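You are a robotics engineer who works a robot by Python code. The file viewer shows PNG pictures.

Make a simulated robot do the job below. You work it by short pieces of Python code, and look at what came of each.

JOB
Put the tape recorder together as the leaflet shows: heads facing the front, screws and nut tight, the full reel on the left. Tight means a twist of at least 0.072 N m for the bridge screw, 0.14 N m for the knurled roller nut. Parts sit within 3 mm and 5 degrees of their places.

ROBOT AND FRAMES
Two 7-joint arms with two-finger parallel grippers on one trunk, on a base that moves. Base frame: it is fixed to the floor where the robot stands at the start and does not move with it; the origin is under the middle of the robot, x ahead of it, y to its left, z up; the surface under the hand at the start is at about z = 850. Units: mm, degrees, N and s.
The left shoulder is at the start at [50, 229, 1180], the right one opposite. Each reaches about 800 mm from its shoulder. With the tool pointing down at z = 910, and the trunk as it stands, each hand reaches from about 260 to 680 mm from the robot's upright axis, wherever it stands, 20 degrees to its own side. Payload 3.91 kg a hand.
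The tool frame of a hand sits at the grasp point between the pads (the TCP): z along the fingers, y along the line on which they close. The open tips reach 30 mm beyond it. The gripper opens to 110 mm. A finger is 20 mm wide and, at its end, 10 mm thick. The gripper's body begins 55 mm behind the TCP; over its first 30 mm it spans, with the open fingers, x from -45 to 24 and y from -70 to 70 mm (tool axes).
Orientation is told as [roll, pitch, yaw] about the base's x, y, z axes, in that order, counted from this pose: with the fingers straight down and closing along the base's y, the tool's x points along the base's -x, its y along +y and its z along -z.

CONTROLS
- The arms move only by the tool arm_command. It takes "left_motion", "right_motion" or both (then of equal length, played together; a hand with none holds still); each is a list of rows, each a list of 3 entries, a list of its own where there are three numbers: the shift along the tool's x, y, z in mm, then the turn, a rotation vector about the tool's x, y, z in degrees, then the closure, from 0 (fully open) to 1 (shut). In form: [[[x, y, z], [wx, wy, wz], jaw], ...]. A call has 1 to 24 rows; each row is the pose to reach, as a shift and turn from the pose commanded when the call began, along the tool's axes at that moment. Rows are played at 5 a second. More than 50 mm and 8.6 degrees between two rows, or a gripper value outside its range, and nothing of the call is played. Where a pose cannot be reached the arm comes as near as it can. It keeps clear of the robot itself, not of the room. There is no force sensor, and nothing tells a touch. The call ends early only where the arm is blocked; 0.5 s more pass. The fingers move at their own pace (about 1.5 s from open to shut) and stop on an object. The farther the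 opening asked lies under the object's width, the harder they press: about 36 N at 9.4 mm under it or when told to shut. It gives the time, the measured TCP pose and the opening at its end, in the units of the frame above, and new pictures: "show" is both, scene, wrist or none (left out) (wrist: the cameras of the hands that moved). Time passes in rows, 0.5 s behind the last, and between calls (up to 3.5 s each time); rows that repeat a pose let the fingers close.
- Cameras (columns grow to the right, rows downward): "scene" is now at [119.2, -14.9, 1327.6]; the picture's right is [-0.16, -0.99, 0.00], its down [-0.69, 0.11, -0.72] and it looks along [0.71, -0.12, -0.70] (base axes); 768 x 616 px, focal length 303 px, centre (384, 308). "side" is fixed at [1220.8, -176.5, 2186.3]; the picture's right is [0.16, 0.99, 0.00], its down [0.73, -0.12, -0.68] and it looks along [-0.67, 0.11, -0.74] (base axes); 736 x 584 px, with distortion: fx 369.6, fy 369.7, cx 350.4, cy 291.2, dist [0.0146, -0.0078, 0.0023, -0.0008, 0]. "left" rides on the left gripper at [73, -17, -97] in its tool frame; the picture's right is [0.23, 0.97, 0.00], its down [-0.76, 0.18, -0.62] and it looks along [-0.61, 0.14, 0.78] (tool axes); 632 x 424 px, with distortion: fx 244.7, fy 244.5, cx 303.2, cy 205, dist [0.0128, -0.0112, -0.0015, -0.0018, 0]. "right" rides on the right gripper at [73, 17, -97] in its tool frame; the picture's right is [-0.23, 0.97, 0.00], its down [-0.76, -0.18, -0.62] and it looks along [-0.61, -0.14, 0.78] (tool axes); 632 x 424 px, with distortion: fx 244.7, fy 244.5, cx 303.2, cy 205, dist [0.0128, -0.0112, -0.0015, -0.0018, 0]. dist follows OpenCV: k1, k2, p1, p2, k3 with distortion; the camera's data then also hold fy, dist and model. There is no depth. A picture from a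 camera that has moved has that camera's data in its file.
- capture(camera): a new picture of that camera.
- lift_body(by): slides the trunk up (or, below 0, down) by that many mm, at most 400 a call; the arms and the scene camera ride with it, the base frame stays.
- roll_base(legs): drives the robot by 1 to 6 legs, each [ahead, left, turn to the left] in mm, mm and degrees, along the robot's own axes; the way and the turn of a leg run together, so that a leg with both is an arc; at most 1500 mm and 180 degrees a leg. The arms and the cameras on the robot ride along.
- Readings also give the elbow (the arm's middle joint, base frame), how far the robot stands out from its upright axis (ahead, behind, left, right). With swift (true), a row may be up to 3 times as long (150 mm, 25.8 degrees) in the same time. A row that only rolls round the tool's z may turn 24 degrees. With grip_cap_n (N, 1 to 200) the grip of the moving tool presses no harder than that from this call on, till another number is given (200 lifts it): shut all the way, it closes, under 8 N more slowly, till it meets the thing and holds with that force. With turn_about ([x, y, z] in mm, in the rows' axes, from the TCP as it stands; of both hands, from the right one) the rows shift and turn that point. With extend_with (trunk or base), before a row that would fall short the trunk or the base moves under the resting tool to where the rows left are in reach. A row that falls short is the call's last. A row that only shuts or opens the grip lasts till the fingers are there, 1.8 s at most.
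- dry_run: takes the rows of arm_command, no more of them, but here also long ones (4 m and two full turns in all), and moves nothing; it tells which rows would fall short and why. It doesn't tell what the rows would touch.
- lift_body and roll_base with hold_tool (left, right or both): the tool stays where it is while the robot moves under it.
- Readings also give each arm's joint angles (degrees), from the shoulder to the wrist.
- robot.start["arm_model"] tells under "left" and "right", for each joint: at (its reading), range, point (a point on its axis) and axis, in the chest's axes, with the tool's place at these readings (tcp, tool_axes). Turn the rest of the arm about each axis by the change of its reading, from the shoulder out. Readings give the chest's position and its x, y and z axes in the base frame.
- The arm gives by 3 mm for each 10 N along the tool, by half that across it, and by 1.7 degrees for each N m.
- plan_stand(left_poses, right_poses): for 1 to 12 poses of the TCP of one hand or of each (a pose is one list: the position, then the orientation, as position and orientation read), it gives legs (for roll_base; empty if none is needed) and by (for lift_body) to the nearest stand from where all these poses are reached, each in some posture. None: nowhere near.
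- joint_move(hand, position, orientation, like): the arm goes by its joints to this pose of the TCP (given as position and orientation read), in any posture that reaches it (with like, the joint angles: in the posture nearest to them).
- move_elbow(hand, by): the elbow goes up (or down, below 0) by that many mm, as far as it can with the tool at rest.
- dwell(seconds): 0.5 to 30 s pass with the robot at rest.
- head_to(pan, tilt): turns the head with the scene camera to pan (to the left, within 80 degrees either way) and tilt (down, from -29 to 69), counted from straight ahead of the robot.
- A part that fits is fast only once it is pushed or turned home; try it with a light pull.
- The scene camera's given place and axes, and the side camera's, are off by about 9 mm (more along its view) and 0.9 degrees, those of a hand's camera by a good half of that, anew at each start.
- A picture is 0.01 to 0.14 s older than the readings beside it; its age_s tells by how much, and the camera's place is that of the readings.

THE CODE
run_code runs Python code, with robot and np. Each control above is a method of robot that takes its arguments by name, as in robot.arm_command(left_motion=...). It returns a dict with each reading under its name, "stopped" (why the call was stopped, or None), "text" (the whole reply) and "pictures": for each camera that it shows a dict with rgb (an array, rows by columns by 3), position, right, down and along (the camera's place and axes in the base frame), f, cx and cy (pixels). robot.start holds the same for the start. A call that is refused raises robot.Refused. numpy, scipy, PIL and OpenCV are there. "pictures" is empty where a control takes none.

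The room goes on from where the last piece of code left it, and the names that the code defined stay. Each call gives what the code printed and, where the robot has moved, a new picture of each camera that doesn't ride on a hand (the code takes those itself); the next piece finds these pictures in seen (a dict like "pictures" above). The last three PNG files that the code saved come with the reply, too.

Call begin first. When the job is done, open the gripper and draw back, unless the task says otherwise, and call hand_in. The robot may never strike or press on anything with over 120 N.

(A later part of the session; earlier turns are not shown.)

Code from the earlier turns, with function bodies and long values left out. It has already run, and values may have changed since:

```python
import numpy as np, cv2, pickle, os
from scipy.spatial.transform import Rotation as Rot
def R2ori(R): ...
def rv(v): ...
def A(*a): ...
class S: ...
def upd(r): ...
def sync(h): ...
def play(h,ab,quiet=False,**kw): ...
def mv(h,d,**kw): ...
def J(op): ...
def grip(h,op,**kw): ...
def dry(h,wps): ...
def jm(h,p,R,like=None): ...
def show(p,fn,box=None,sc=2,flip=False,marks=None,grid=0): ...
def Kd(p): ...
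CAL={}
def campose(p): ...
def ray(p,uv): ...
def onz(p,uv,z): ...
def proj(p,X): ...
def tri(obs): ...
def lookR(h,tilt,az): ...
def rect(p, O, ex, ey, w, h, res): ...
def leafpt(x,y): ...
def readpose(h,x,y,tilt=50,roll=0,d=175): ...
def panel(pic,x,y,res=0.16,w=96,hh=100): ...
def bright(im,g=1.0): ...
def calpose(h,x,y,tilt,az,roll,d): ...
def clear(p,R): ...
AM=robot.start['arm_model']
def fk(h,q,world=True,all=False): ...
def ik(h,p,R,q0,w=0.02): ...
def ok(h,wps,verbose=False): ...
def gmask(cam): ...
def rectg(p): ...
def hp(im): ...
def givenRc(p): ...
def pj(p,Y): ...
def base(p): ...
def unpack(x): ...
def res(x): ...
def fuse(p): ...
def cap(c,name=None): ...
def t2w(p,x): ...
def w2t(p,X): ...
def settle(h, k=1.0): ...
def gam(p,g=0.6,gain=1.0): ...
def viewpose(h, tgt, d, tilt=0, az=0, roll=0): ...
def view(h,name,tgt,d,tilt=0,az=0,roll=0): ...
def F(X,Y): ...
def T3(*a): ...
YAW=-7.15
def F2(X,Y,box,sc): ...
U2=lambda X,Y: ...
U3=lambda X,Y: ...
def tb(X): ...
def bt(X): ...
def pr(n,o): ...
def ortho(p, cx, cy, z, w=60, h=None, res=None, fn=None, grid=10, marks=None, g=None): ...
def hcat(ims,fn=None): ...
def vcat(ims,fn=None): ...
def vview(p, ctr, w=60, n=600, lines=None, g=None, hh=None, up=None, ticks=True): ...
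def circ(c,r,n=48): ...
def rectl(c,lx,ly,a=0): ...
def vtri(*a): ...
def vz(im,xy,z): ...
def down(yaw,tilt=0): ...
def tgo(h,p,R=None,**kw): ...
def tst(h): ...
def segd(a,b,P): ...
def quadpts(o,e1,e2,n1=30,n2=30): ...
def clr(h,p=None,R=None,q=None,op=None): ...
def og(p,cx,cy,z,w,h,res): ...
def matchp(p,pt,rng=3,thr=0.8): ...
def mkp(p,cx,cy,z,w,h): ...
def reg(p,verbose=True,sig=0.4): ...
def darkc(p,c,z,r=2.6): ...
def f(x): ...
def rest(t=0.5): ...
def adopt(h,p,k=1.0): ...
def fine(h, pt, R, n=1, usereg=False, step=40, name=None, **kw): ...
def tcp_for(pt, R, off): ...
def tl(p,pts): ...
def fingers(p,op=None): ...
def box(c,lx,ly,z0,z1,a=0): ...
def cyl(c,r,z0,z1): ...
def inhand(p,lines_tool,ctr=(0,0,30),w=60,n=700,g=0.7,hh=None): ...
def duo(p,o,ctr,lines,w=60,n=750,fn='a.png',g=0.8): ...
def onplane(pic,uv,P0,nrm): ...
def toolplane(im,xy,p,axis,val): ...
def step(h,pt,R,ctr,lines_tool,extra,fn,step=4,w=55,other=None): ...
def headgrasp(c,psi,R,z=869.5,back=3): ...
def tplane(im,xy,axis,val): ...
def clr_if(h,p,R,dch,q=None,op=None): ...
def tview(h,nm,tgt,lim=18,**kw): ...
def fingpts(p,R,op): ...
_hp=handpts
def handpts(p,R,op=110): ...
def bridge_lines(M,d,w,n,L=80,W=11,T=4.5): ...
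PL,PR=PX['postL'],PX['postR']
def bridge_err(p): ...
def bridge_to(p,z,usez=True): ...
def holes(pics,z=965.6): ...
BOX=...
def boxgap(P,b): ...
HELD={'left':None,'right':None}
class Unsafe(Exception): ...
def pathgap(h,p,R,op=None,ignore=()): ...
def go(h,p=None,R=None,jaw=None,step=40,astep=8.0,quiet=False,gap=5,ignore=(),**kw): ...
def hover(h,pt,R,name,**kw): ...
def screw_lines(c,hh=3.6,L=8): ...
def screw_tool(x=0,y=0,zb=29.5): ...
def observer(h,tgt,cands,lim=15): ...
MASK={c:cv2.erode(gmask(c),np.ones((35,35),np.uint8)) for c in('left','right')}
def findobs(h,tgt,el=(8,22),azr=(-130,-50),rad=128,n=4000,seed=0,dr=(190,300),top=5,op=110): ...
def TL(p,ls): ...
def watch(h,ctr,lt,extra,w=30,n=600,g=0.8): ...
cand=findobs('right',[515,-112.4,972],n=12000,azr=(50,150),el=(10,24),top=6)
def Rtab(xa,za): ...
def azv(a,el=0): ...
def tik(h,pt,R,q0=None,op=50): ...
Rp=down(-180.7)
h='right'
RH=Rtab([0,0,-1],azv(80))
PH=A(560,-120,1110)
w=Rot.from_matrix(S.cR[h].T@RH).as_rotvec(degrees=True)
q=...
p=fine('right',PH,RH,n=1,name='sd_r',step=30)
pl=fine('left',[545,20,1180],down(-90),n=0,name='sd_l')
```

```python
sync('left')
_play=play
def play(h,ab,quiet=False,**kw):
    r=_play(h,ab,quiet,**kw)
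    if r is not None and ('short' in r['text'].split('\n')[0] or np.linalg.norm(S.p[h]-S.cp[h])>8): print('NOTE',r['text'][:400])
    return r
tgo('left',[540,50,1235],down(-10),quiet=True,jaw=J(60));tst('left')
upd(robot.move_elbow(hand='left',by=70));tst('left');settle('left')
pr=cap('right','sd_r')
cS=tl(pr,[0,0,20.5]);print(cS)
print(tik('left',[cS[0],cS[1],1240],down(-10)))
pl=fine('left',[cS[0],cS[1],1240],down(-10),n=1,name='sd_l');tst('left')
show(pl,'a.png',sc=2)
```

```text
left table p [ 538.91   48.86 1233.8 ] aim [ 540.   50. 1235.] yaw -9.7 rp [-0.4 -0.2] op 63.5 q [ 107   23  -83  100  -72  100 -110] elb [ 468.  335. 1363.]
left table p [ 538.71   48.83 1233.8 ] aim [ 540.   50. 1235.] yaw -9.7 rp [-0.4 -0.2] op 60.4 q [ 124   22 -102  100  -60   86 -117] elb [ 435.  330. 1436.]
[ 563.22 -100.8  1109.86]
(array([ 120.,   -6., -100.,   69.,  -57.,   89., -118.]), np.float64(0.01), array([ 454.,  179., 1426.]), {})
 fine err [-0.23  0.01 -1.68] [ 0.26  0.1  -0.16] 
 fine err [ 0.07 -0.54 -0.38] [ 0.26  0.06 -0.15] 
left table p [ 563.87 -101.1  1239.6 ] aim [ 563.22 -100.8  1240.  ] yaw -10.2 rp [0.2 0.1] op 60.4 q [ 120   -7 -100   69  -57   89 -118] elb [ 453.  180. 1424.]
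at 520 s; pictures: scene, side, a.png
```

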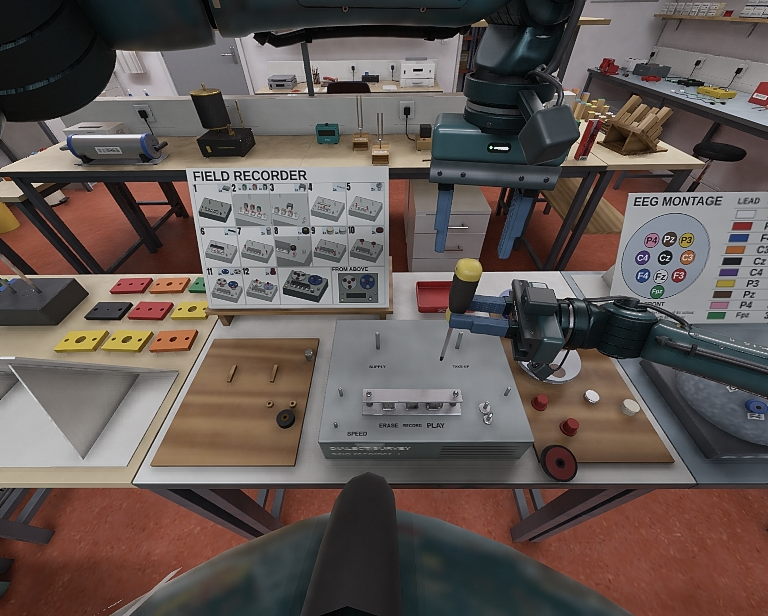

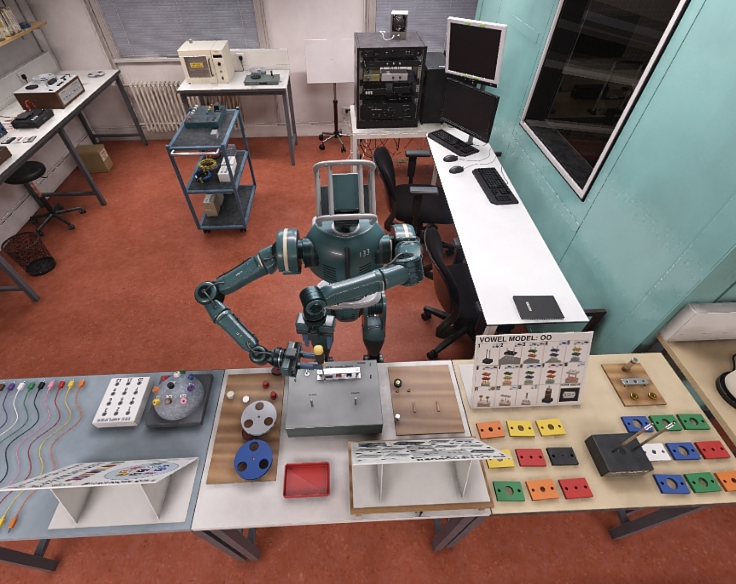

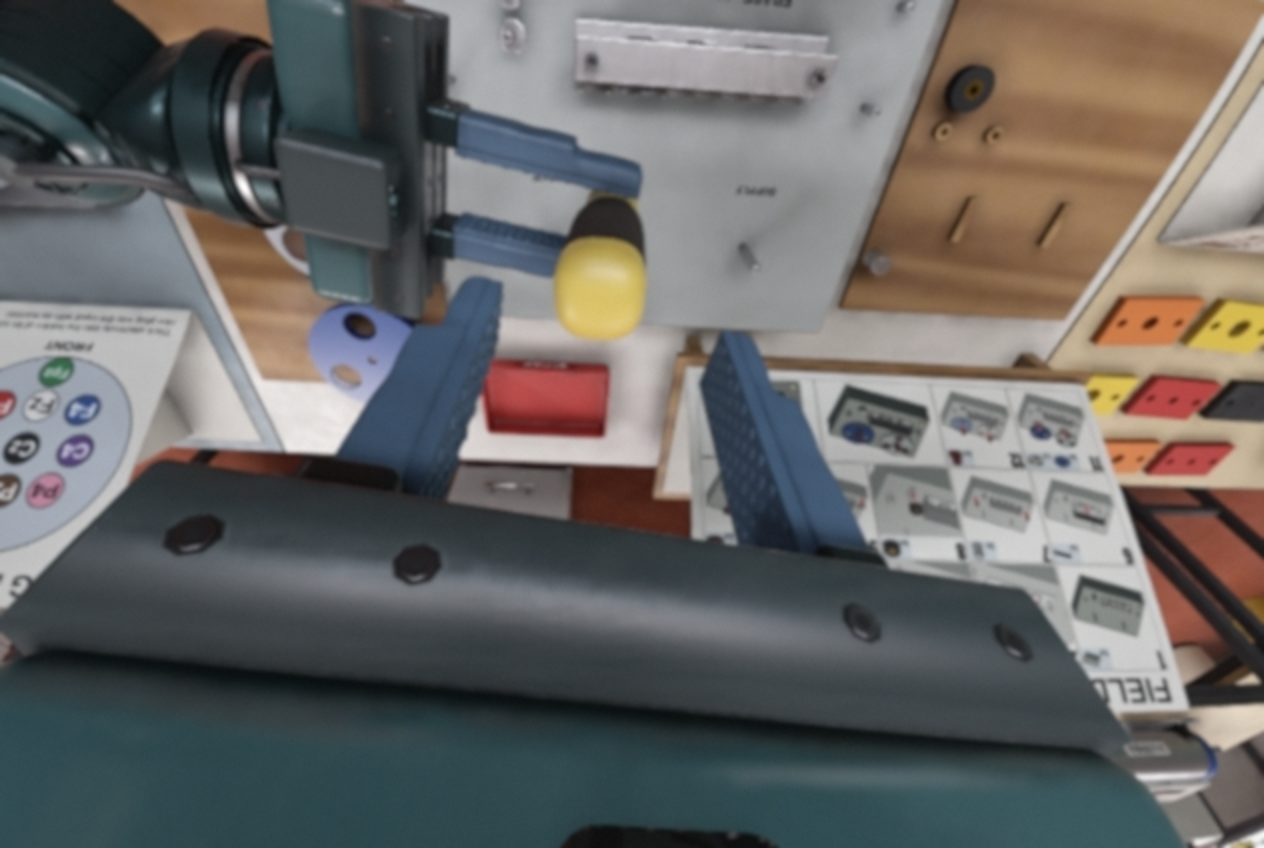

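```python
pr=cap('right','sd_r2');pl=S.pics['sd_l']
PROF=[(0,4),(3,10),(8,14),(16,16.2),(45,15.8),(62,14.6),(78,12.4),(92,13.4),(100,12),(103,8)]
def sdlines(top,ax,L=203):
    ax=np.array(ax,float);ax/=np.linalg.norm(ax);u=np.cross(ax,[0.3,0.9,0.1]);u/=np.linalg.norm(u);v=np.cross(ax,u);t=np.linspace(0,2*np.pi,37)
    out=[top+ax*s+r*(np.cos(t)[:,None]*u+np.sin(t)[:,None]*v) for s,r in PROF[1::2]+[(103,2.6),(140,2.6),(180,2.6)]]
    return out+[(np.array([top+ax*103,top+ax*L]),(0,255,0))]
top=tl(pr,[-85,0,17.1]);ax=tl(pr,[15,0,21.1])-top
L=sdlines(top,ax)
hcat([vview(pl,top+ax*0.3,w=90,n=650,lines=L,g=0.8),vview(pr,top+ax*1.05,w=130,n=650,lines=L,g=0.6)],'a.png')
print(top,ax)
```

```text
[ 563.21 -103.85 1194.85] [   0.33    3.74 -100.01]
at 520 s; pictures: a.png
```

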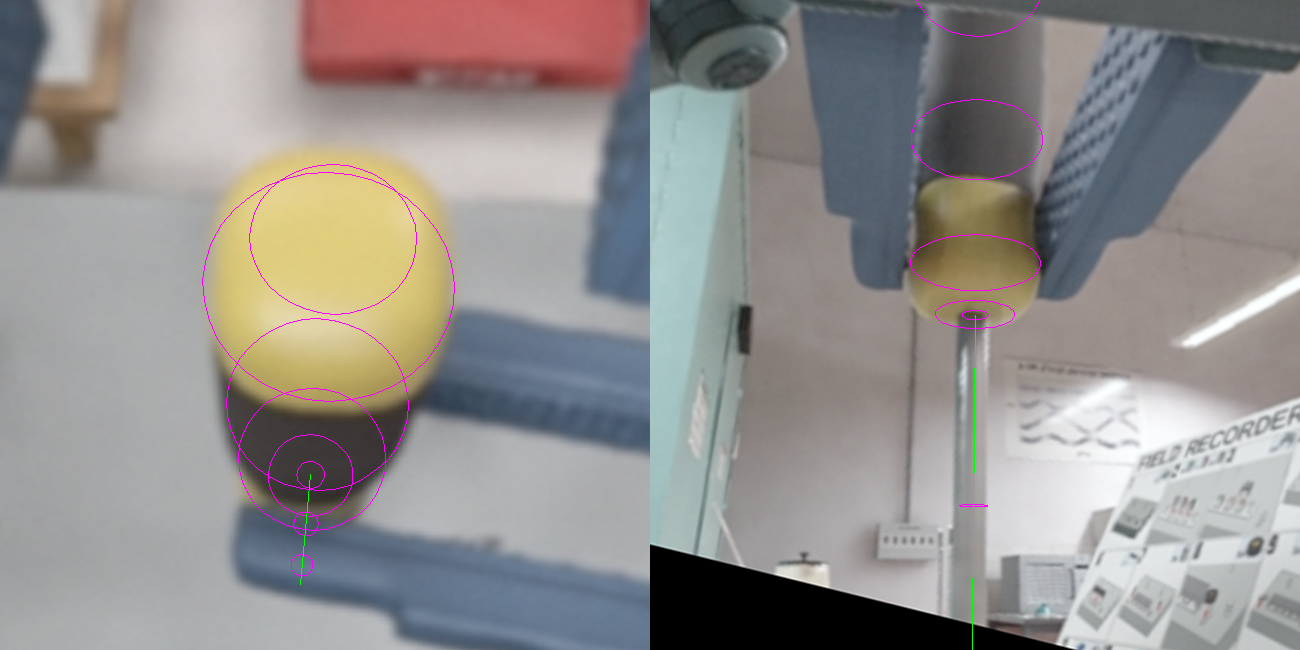

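```python
axt=A(100,0,4.0);axt/=np.linalg.norm(axt)
Ral=Rot.align_vectors([[0,0,-1]],[RH@axt])[0].as_matrix();RH2=Ral@RH
pr=fine('right',PH,RH2,n=2,name='sd_r3')
top=tl(pr,[-85,0,17.1]);ax=tl(pr,[15,0,21.1])-top;print(top,ax)
g=top+ax*0.42
pl=fine('left',[g[0],g[1],1200],down(-10),n=0,step=15,jaw=J(52))
pl=fine('left',[g[0],g[1],top[2]-31],down(-10),n=2,step=12,name='sd_l2');tst('left')
pr=cap('right','sd_r4')
top=tl(pr,[-85,0,17.1]);ax=tl(pr,[15,0,21.1])-top
L=sdlines(top,ax)
print('in left tool',w2t(pl,bt(top)),w2t(pl,bt(top+ax*2.03)))
hcat([vview(pl,top+ax*0.5,w=90,n=650,lines=L+fingers(pl),g=0.8),vview(pr,top+ax*0.85,w=130,n=650,lines=L+fingers(pl),g=0.6)],'a.png')
```

```text
fine err [ 0.32 -0.81 -0.39] [ 0.02 -0.21  0.25] 
 fine err [0.41 0.3  0.03] [ 0.06 -0.19  0.26] 
 fine err [-0.17  0.36  0.12] [ 0.04  0.32 -0.17] 
[ 563.93  -99.48 1194.35] [  -0.57    0.   -100.08]
 fine err [ 0.2   0.01 -0.29] [ 0.26  0.11 -0.19] 
 fine err [-0.76  0.33  0.1 ] [ 0.27  0.05 -0.21] 
 fine err [ 0.95  0.27 -0.24] [-0.27  0.14 -0.23] 
 fine err [-0.56  0.28 -0.27] [0.28 0.06 0.35] 
left table p [ 564.09  -98.86 1162.5 ] aim [ 563.69  -99.48 1163.35] yaw -9.6 rp [0.2 0.1] op 52.4 q [ 114   -6 -106   75  -62   80 -115] elb [ 471.  184. 1395.]
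in left tool [ -0.91   0.22 -30.91] [ -0.2   -0.75 172.25]
at 528 s; pictures: scene, side, a.png
```

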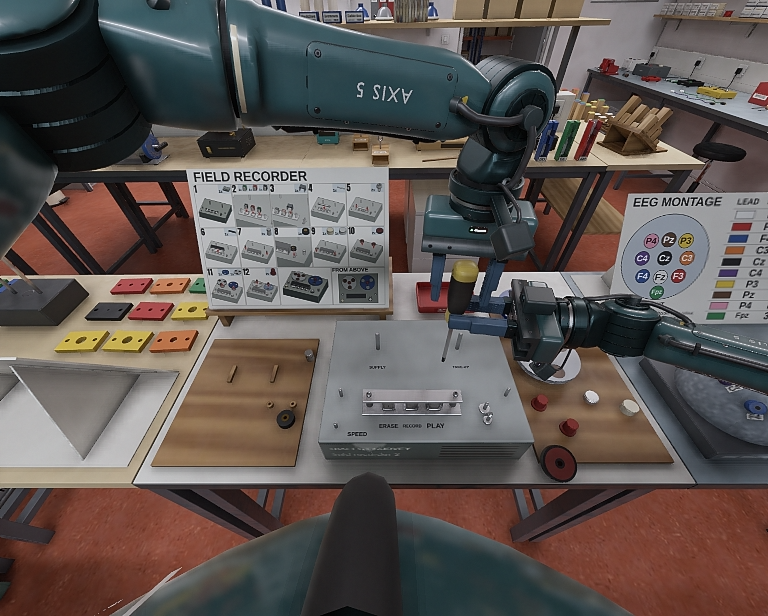

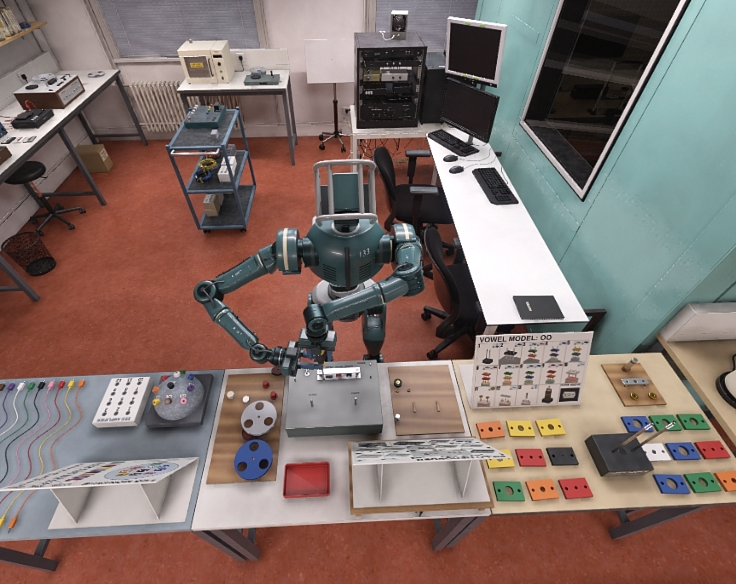

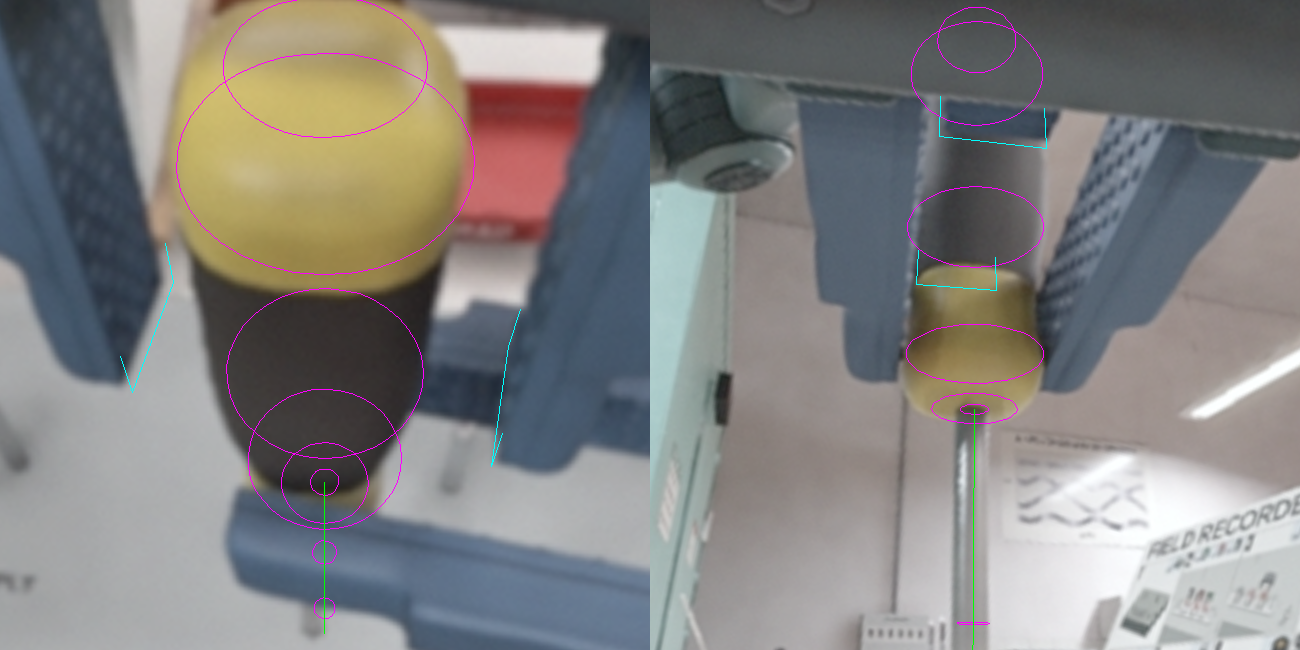

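```python
grip('left',0,grip_cap_n=22);rest();pl1=cap('left');tst('left')
if 26<S.op['left']<35:
    grip('right',50);rest()
    pl=cap('left','sd_l3');pr=cap('right');tst('left')
    Lt=sdlines(A(0,0,-31),A(0,0,1))
    def TLn(p,ls): return [((tl(p,l[0]),l[1]) if isinstance(l,tuple) else tl(p,l)) for l in ls]
    L=TLn(pl,Lt)
    hcat([vview(pl,tl(pl,[0,0,20]),w=90,n=650,lines=L+fingers(pl),g=0.8),vview(pr,tl(pl,[0,0,55]),w=130,n=650,lines=L+fingers(pl),g=0.6)],'a.png')
```

```text
left p [ 547.7 -168.2 1162.5] o [  0.3   0.1 -16.8] op 29.4 q [ 114   -6 -106   75  -62   80 -115] cmd-p [-0.78 -0.67  0.85]
left table p [ 564.38  -98.72 1162.5 ] aim [ 563.69  -99.48 1163.35] yaw -9.6 rp [0.3 0.1] op 29.4 q [ 114   -6 -106   75  -62   80 -115] elb [ 471.  184. 1395.]
right p [ 540.6 -188.9 1109.9] o [  8.1 -87.6  64.4] op 50.5 q [ 54  67 -77 111  -4  35  69] cmd-p [0.11 0.13 0.1 ]
left table p [ 564.38  -98.72 1162.2 ] aim [ 563.69  -99.48 1163.35] yaw -9.6 rp [0.2 0.1] op 29.4 q [ 114   -6 -106   75  -62   80 -115] elb [ 471.  184. 1395.]
at 531 s; pictures: scene, side, a.png
```

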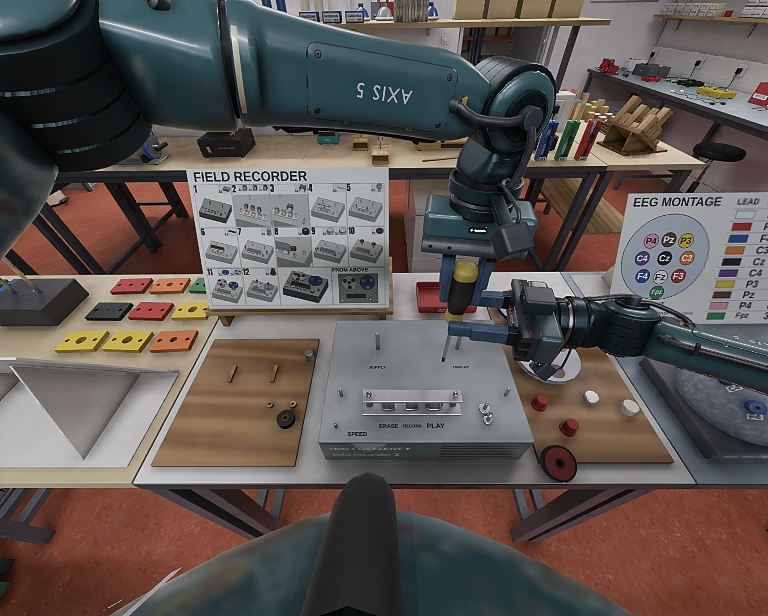

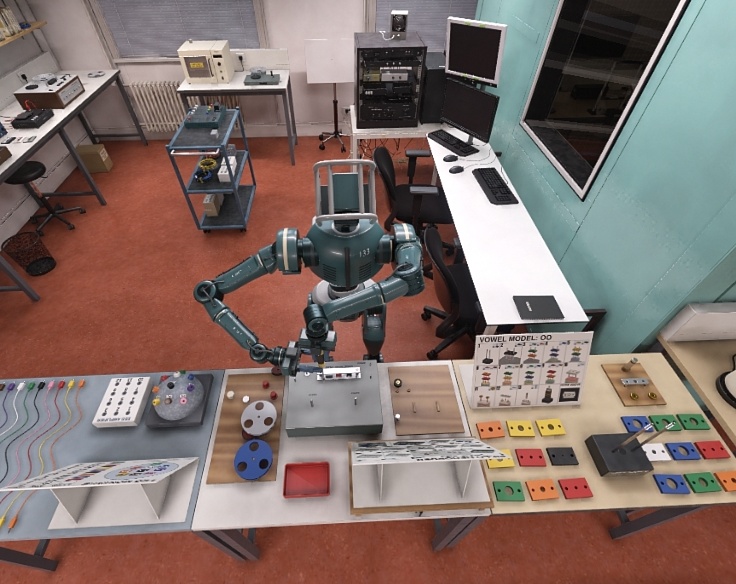

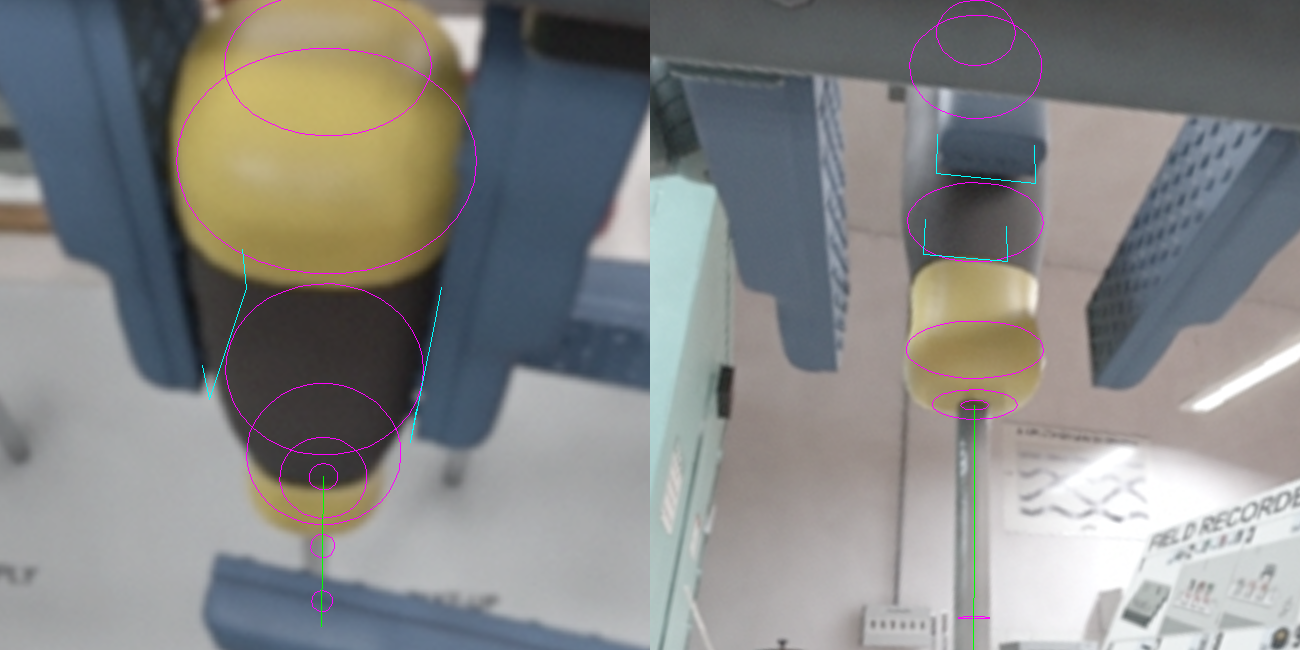

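```python
HELD['right']=None
HELD['left']=np.array([[0,0,z] for z in np.linspace(30,172,12)])
go('right',S.cp['right']-S.cR['right'][:,2]*130,quiet=True,step=30);tst('right')
pc,Rc_,qc=cand[5];print(tb(pc),R2ori(Rc_),np.round(qc),tb(Rc_[:,2]),tb(Rc_[:,0]),tb(pc+Rc_@CAL['right'][0]))
tgo('right',[600,-380,1090],down(-190),jaw=0,step=35);tst('right')
pl=cap('left','sd_l4')
vview(pl,tl(pl,[0,0,150]),w=90,n=650,lines=TLn(pl,Lt),g=0.8).save('a.png')
```

```text
right table p [ 536.67 -246.62 1114.1 ] aim [ 537.44 -247.92 1115.2 ] yaw 72.2 rp [  7.5 -87.6] op 50.5 q [ 49  83 -74 105   1  57  65] elb [ 244. -530. 1242.]
[ 558.29 -314.66  993.64] [ -38.34  -18.2  -149.78] [  82.   53. -103.   72.  -57.   97.  -14.] [-0.57  0.34 -0.75] [ 0.75  0.58 -0.31] [ 671.33 -320.67 1034.6 ]
right p [ 546.8 -452.4 1089.4] o [  0.   -0.1 162.7] op 110.0 q [ 79  68 -76  97 -93  95  39] cmd-p [1.24 0.67 0.6 ]
right table p [ 598.86 -380.82 1089.4 ] aim [ 600. -380. 1090.] yaw 169.8 rp [ 0.  -0.1] op 110.0 q [ 79  68 -76  97 -93  95  39] elb [ 329. -505. 1257.]
at 536 s; pictures: scene, side, a.png
```

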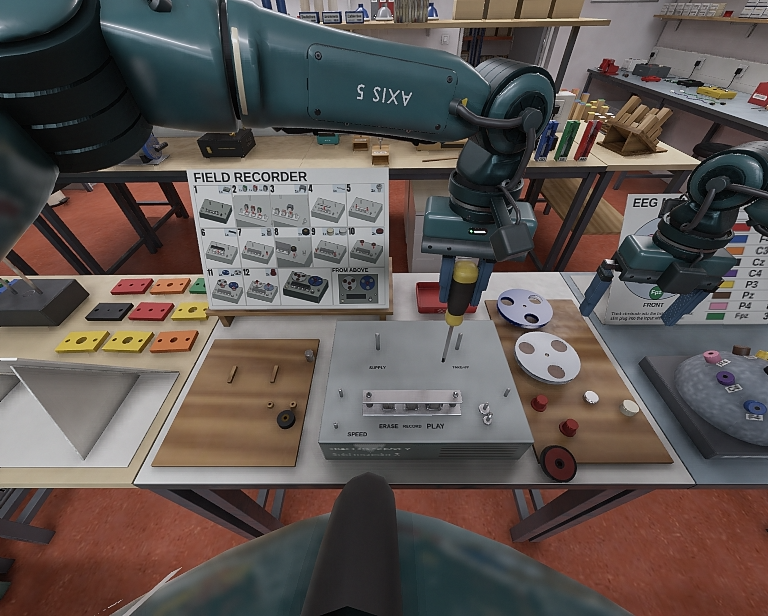

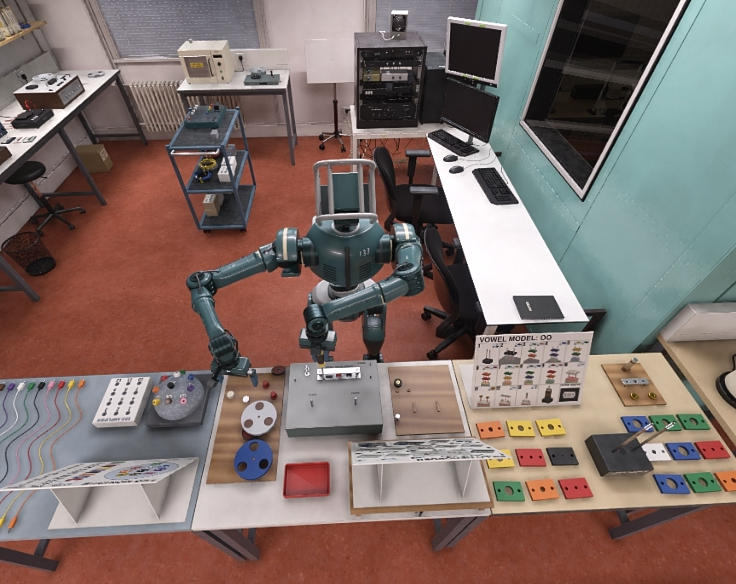

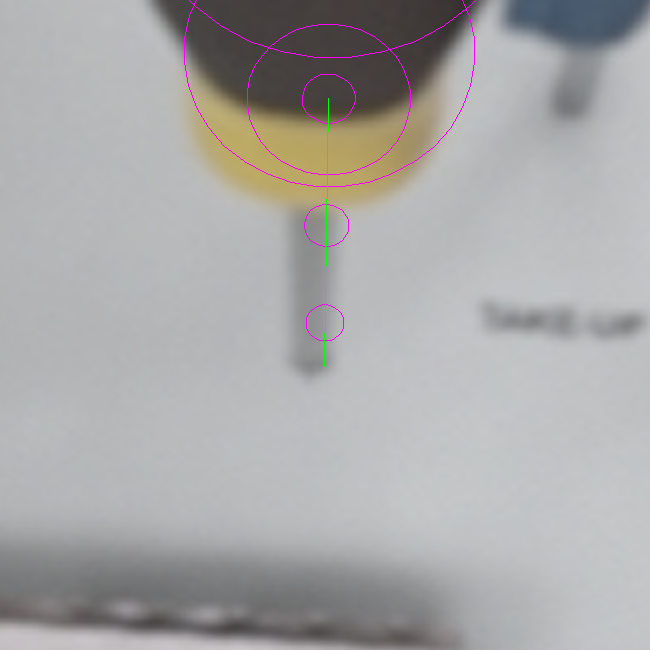

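```python
def sweepgap(h,p,R,q,c):
    P=tb(handpts(p,R,110));J_=tb(fk(h,q,all=True)[2])
    rad=np.zeros(len(P))
    seg=np.vstack([np.linspace(J_[3],J_[5],12),np.linspace(J_[5],tb(p-R[:,2]*100),6)])
    P=np.vstack([P,seg]);rad=np.r_[rad,np.full(len(seg),50)]
    r=np.hypot(P[:,0]-c[0],P[:,1]-c[1]);out=[]
    for R_,z0,z1 in((5,965,1070),(35,1070,1195),(115,1195,1275),(80,1275,1450)):
        dz=np.maximum(np.maximum(z0-P[:,2],P[:,2]-z1),0);dr=np.maximum(r-R_,0)
        out.append((np.hypot(dz,dr)-rad).min())
    return round(min(out))
candR=findobs('right',[PR[0],PR[1],970],el=(15,30),azr=(60,150),rad=35,n=6000,dr=(120,175),top=10)
print([sweepgap('right',*c,PR) for c in candR])
```

```text
0 (150, 28, 140, 573, 30) 3.47 [629.98 -86.85 992.52] [ 65.  37. -75.  87. -83.  68. 134.] {}
1 (145, 29, 95, 51, 34) 3.4 [ 436.15 -193.92  973.62] [ 59.  67. -83. 125. -88.  70.  52.] {}
2 (137, 22, 64, 55, 70) 3.37 [ 414.33 -138.55  953.93] [  44.   65.  -79.  137. -121.   56.  102.] {}
3 (159, 26, 101, 44, 36) 3.15 [ 437.8  -200.26 1008.23] [ 63.  62. -81. 114. -68.  85.  55.] {}
4 (162, 21, 100, 575, 56) 3.11 [ 615.94 -167.5  1021.29] [  41.   62.  -57.  114. -107.   37.  160.] {}
5 (127, 18, 119, 145, 38) 3.11 [ 491.31 -138.31 1049.43] [ 63.  41. -81.  81. -38. 103.  81.] {}
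6 (138, 18, 62, 107, 36) 3.11 [ 424.35 -139.22  938.62] [  28.   69.  -74.  138. -148.   41.   97.] {}
7 (144, 17, 126, 86, 47) 3.07 [ 477.26 -206.25  999.53] [ 62.  50. -79.  93. -64. 102.  32.] {}
8 (122, 23, 81, 185, 34) 3.03 [ 438.13 -128.99  971.45] [ 49.  70. -84. 129. -92.  35.  60.] {}
9 (166, 16, 117, 52, 26) 3.02 [ 471.46 -227.74 1001.39] [ 61.  55. -79.  96. -63.  99.  30.] {}
[0, 11, 22, 9, 0, 2, 50, 9, 14, 28]
at 536 s; pictures: none, as the robot has not moved
```

```python
def findobs2(h,tgt,el,azr,dr,n=6000,top=5,sg=40,seed=0,maxdq=70,rad=35,extra=None):
    rng=np.random.default_rng(seed);tgt=np.array(tgt,float);res=[];pic=S.pics['CL0' if h=='left' else 'CR0'];K,dd=Kd(pic)
    for i in range(n):
        d=rng.uniform(*dr);e=np.radians(rng.uniform(*el));a=np.radians(rng.uniform(*azr))
        v=A(np.cos(e)*np.cos(a),np.cos(e)*np.sin(a),-np.sin(e));c=tgt-v*d
        u_,v_=rng.uniform(60,570),rng.uniform(35,230)
        if not MASK[h][int(v_),int(u_)]: continue
        rc=A((u_-K[0,2])/K[0,0],(v_-K[1,2])/K[1,1],1);k=np.linalg.norm(rc);rt=CAL[h][1]@rc/k
        Rm=Rot.align_vectors([bt(v)],[rt])[0].as_matrix();Rm=rv(bt(v)*rng.uniform(-180,180))@Rm
        if Rm[2,2]>-0.05: continue
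        p=bt(c)-Rm@CAL[h][0];H=tb(_hp(p,Rm,110))
        if np.hypot(H[:,0]-tgt[0],H[:,1]-tgt[1]).min()<rad: continue
        if min(boxgap(H,b) for b in BOX.values())<15: continue
        res.append((k**1.5/d,p,Rm,(round(d),round(np.degrees(e)),round(np.degrees(a)),round(u_),round(v_))))
    res.sort(key=lambda r:-r[0]);out=[];rg=np.array(AM[h]['range'])
    for sc,p,Rm,info in res[:400]:
        q,e=ik(h,p,Rm,S.q[h])
        if e>0.5 or (q-rg[:,0]).min()<6 or (rg[:,1]-q).min()<6 or np.abs(q-S.q[h])[:6].max()>maxdq: continue
        c=clr(h,p,Rm,q,110)
        if min([min(v) for v in c.values()]+[99])<25: continue
        g=sweepgap(h,p,Rm,q,tgt) if extra is None else extra(h,p,Rm,q)
        if g<sg: continue
        out.append((p,Rm,q));print(len(out)-1,info,round(sc*245,2),tb(p),np.round(q),c,g)
        if len(out)>=top: break
    return out
candR=findobs2('right',[PR[0],PR[1],970],el=(14,28),azr=(70,140),dr=(130,200),top=8)
```

```text
0 (165, 15, 92, 80, 64) 2.65 [ 440.55 -202.65  954.87] [ 54.  75. -85. 122. -79.  51.  36.] {} 51
1 (180, 18, 124, 83, 45) 2.49 [ 498.64 -240.43  980.83] [ 60.  57. -77.  95. -70.  92.  11.] {} 47
2 (179, 27, 89, 72, 76) 2.45 [ 444.57 -219.29  965.79] [  58.   77.  -86.  131. -102.   56.   54.] {} 43
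3 (178, 23, 87, 76, 94) 2.37 [ 436.96 -209.72  966.18] [ 57.  76. -86. 130. -96.  56.  60.] {} 44
4 (175, 21, 82, 111, 53) 2.35 [ 450.57 -209.77  941.92] [  50.   81.  -92.  131. -117.   28.   46.] {} 62
5 (186, 16, 93, 93, 50) 2.32 [ 434.77 -212.33 1002.91] [ 58.  72. -82. 114. -58.  71.  45.] {} 40
6 (195, 19, 122, 80, 45) 2.32 [ 497.7  -248.02 1008.61] [ 64.  55. -78.  92. -66. 102.  24.] {} 44
7 (175, 20, 82, 97, 112) 2.22 [ 445.25 -202.31  945.85] [  50.   78.  -88.  133. -117.   41.   69.] {} 47
at 536 s; pictures: none, as the robot has not moved
```

```python
pc,Rc_,qc=candR[1]
go('right',pc+A(0,0,70)+bt([10,-40,0]),Rc_,quiet=True,step=35);go('right',pc,Rc_,step=25);tst('right')
print(sweepgap('right',S.p['right'],S.R['right'],S.q['right'],PR))
pl=fine('left',[PR[0],PR[1],1156],down(-10),n=1,step=20,name='t0')
pr=cap('right','o0');reg(pr)
show(pr,'a.png',sc=2)
vview(pr,[PR[0],PR[1],980],w=50,n=700,lines=TLn(pl,Lt)+screw_lines(A(PR[0],PR[1],968.0)),g=0.9).save('b.png')
```

```text
right p [ 462.1 -300.4  979.9] o [ -35.   -19.5 -156.3] op 110.0 q [ 63  58 -81  96 -68  91  11] cmd-p [ 2.74 -0.22  0.93]
right table p [ 495.9  -240.55  979.9 ] aim [ 498.64 -240.43  980.83] yaw -149.2 rp [-35.  -19.5] op 110.0 q [ 63  58 -81  96 -68  91  11] elb [ 357. -476. 1197.]
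47
 fine err [-0.19 -0.07 -0.5 ] [0.25 0.07 0.37] 
 fine err [ 0.65 -0.28  0.86] [ 0.01 -0.15  0.06] 
reg: no match
at 542 s; pictures: scene, side, a.png, b.png
```

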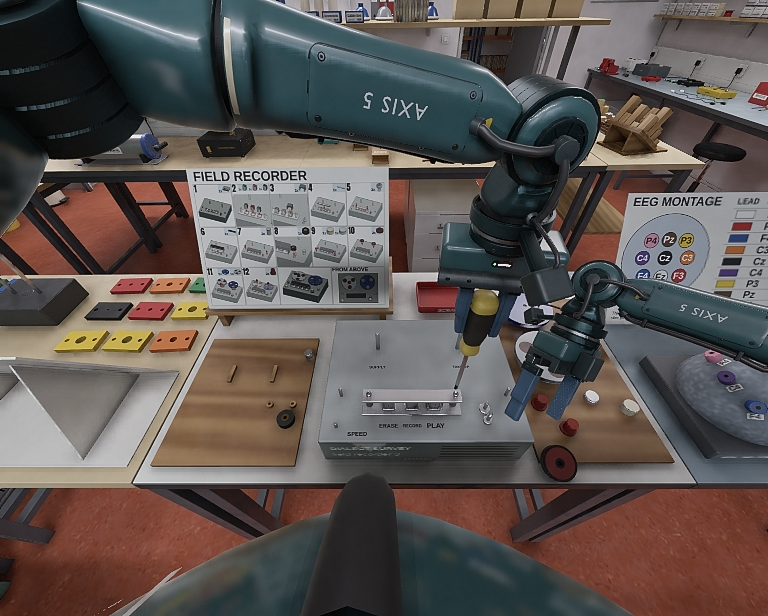

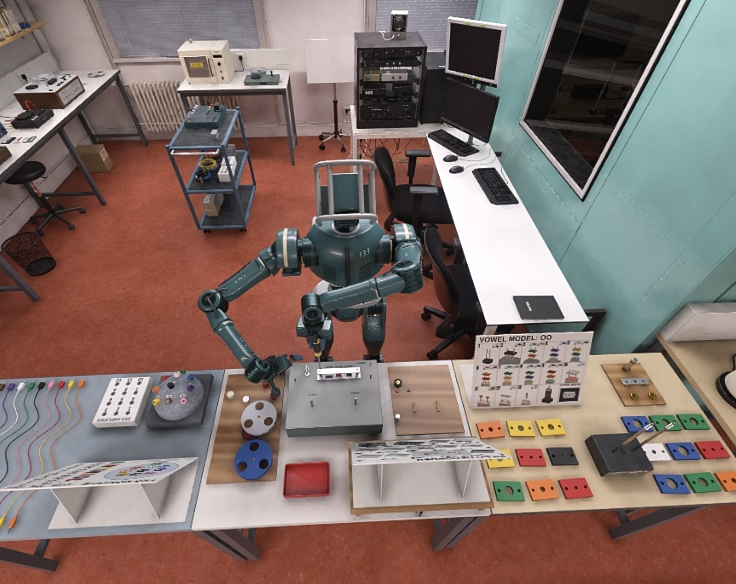

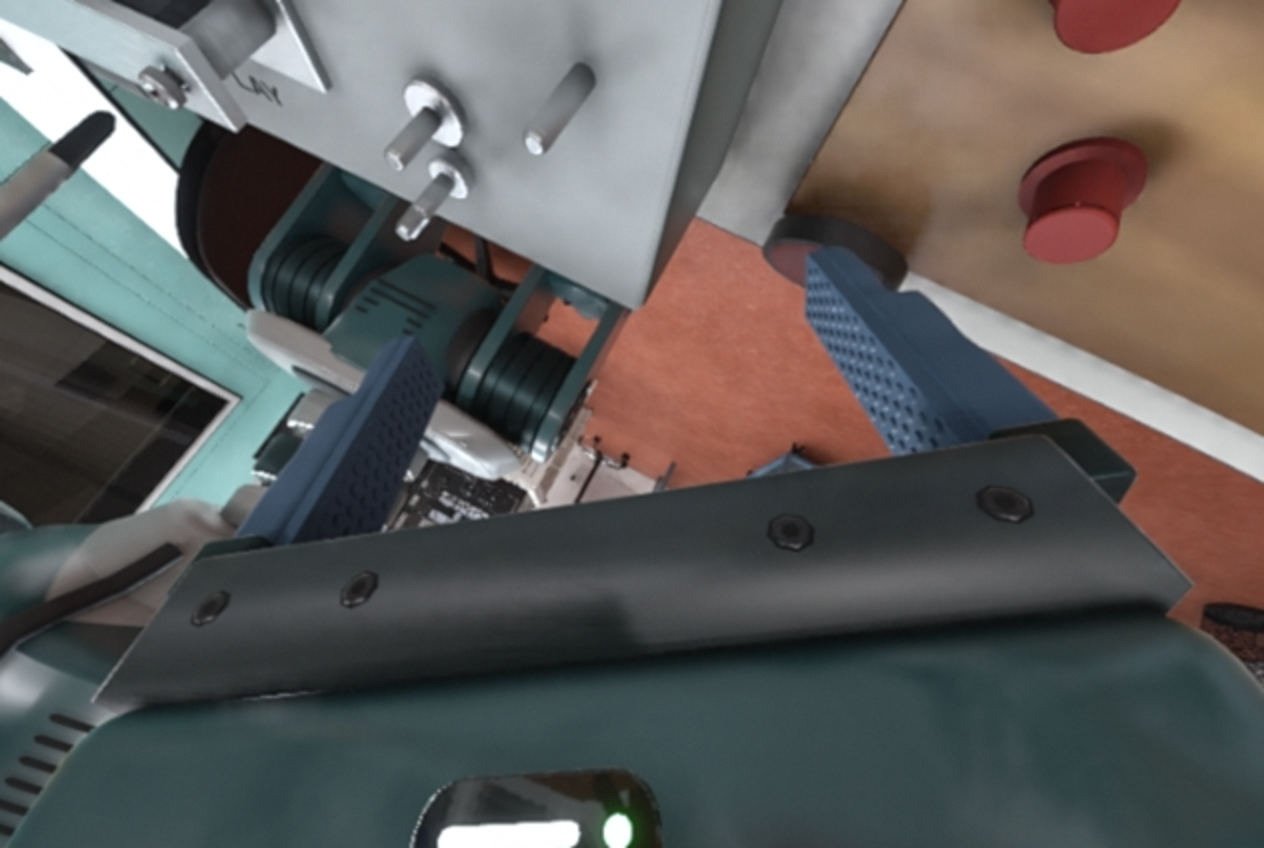

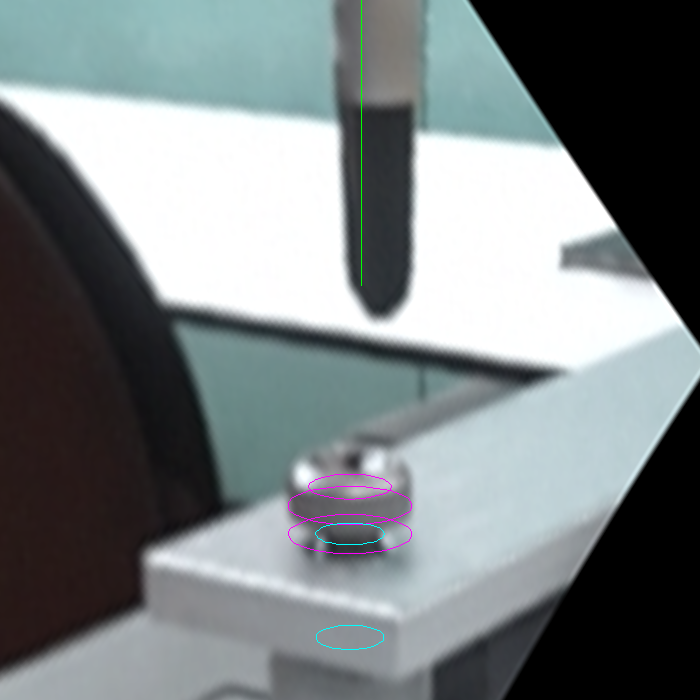

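```python
def tipuv(pr,ctr,w=30,n=600):
    im=vview(pr,ctr,w=w,n=n);g=np.array(im.convert('L')).astype(float)
    m=(g<95).astype(np.uint8);nn,lab,stt,cen=cv2.connectedComponentsWithStats(m)
    return im,g
CAPS=[]
for yaw in(-56,34,124,214):
    tgo('left',[PR[0],PR[1],1156],down(yaw),quiet=True);rest()
    pl=cap('left');pr=cap('right');CAPS.append((yaw,pl,pr));print(yaw,tl(pl,[0,0,174]),np.round(S.q['left'],1))
hcat([vview(c[2],[PR[0],PR[1],980],w=20,hh=36,n=340,lines=TLn(c[1],[sdlines(A(0,0,-31),A(0,0,1),205)[-1]]),g=0.7) for c in CAPS],'a.png')
hcat([vview(c[1],tl(c[1],[0,0,174]),w=40,hh=50,n=340,lines=[circ([PR[0],PR[1],970],4.5)]+TLn(c[1],[sdlines(A(0,0,-31),A(0,0,1),205)[-1]]),g=1.0) for c in CAPS],'b.png')
```

```text
-56 [ 515.48 -113.31  982.3 ] [ 110.9   -5.8  -99.1   84.   -67.9   81.5 -150.2]
34 [ 516.1  -113.68  982.29] [ 120.9   -8.2 -109.5   84.1  -55.4   72.1  -65.5]
124 [ 516.04 -112.64  983.5 ] [ 131.6  -13.3 -120.9   84.1  -39.2   63.4   16. ]
214 [ 515.99 -112.75  981.87] [ 130.9  -13.  -120.3   83.9  -40.1   64.   106.5]
at 549 s; pictures: scene, side, a.png, b.png
```

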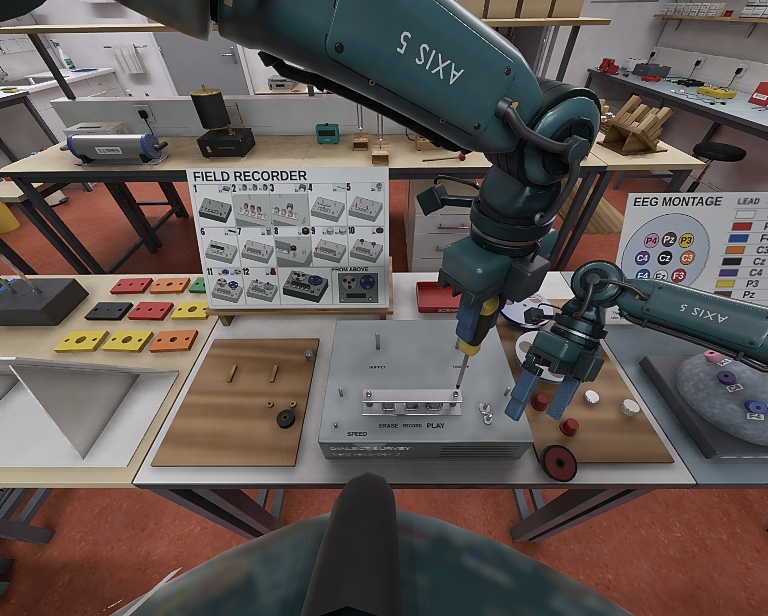

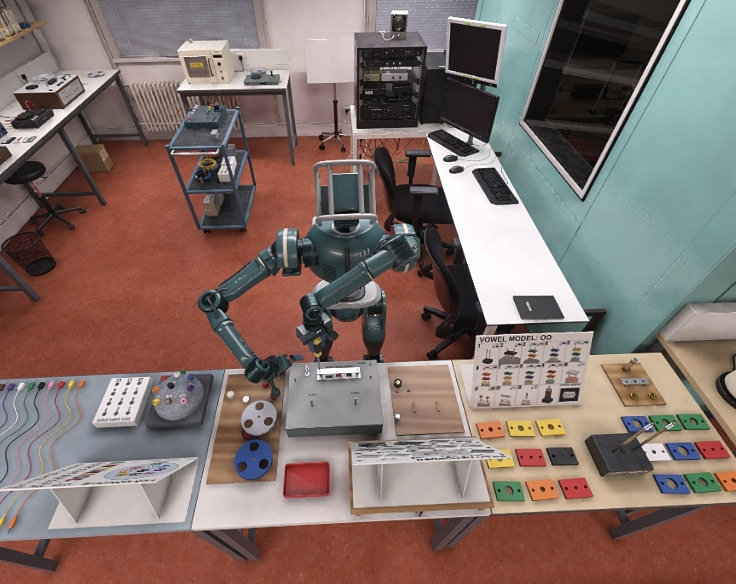

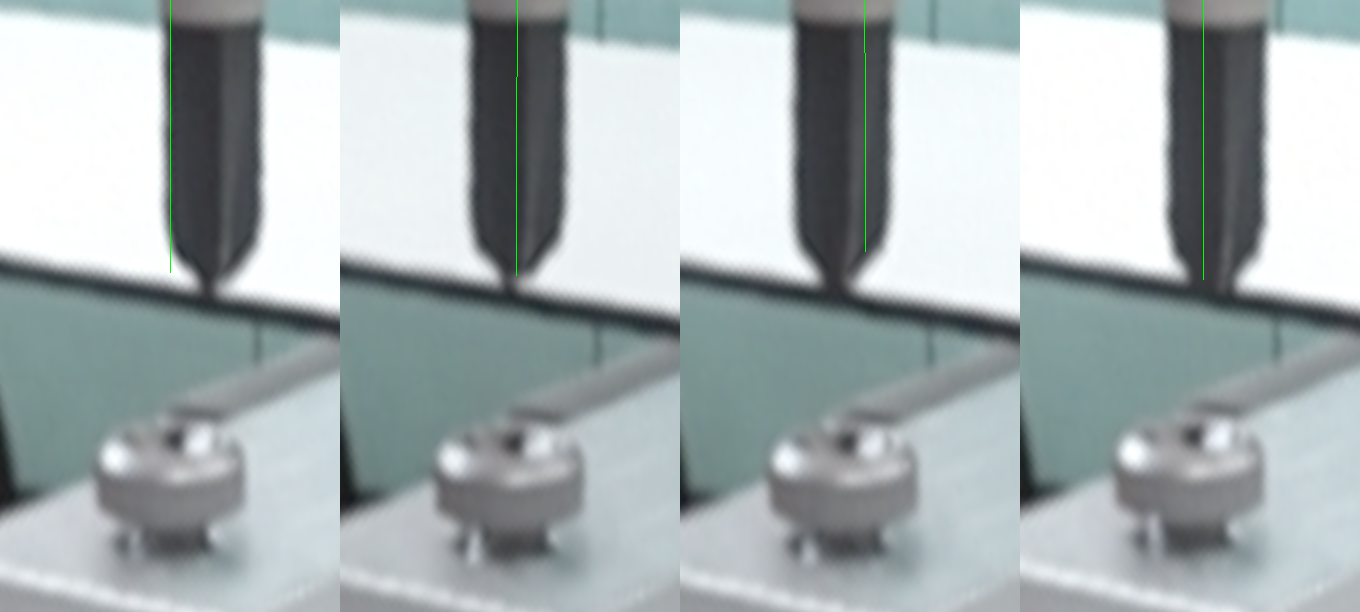

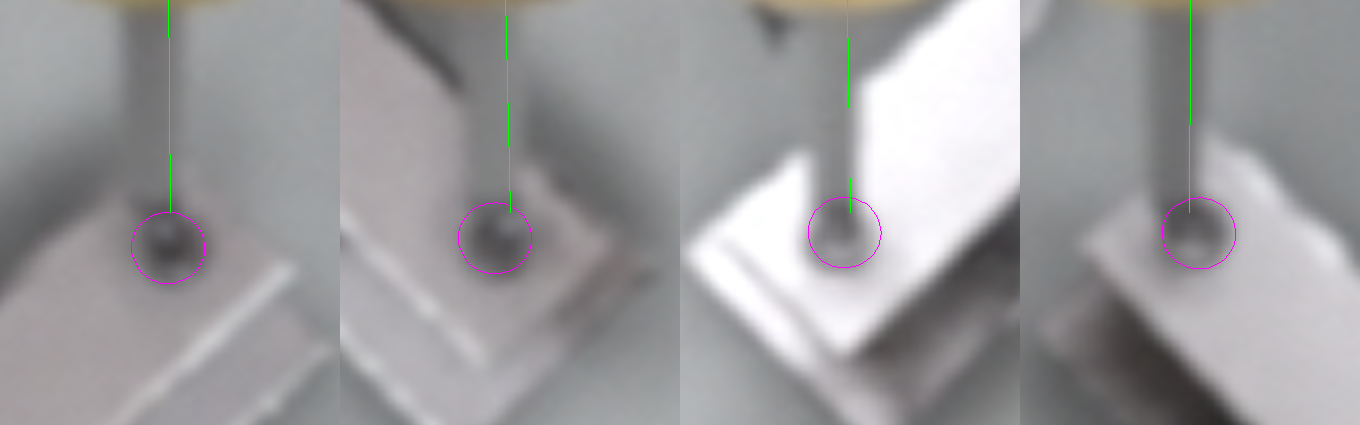

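```python
TIP=A(0.35,1.9,175.1)
def sdpose(P,yaw,zt):
    R=down(yaw);return bt(tcp_for([P[0],P[1],zt],R,TIP)),R
def sdlook(P,fn='a.png',zc=973,w=26,ret=False):
    rest();pl=cap('left');pr=cap('right');t=tl(pl,TIP)
    print('tip',t,'cmd',tb(S.cp['left']+S.cR['left']@TIP),'yaw',round(R2ori(pl['tR'])[2]-YAW,1),'op',S.op['left'],'q',np.round(S.q['left']))
    a=vview(pr,[P[0],P[1],zc],w=w,n=520,g=0.75,lines=[A(P[0],P[1],965.6)])
    b=vview(pl,[P[0],P[1],zc],w=40,n=520,g=1.0)
    if fn: hcat([a,b],fn)
    return a,b,pl,pr
p_,R_=sdpose(PR,214,975.5);go('left',p_,R_,step=3,gap=None,quiet=True)
a,b,pl,pr=sdlook(PR)
```

```text
tip [ 516.02 -113.44  975.62] cmd [ 514.81 -112.38  975.5 ] yaw -146.2 op 28.9 q [ 131.  -13. -121.   84.  -40.   63.  107.]
at 550 s; pictures: scene, side, a.png
```

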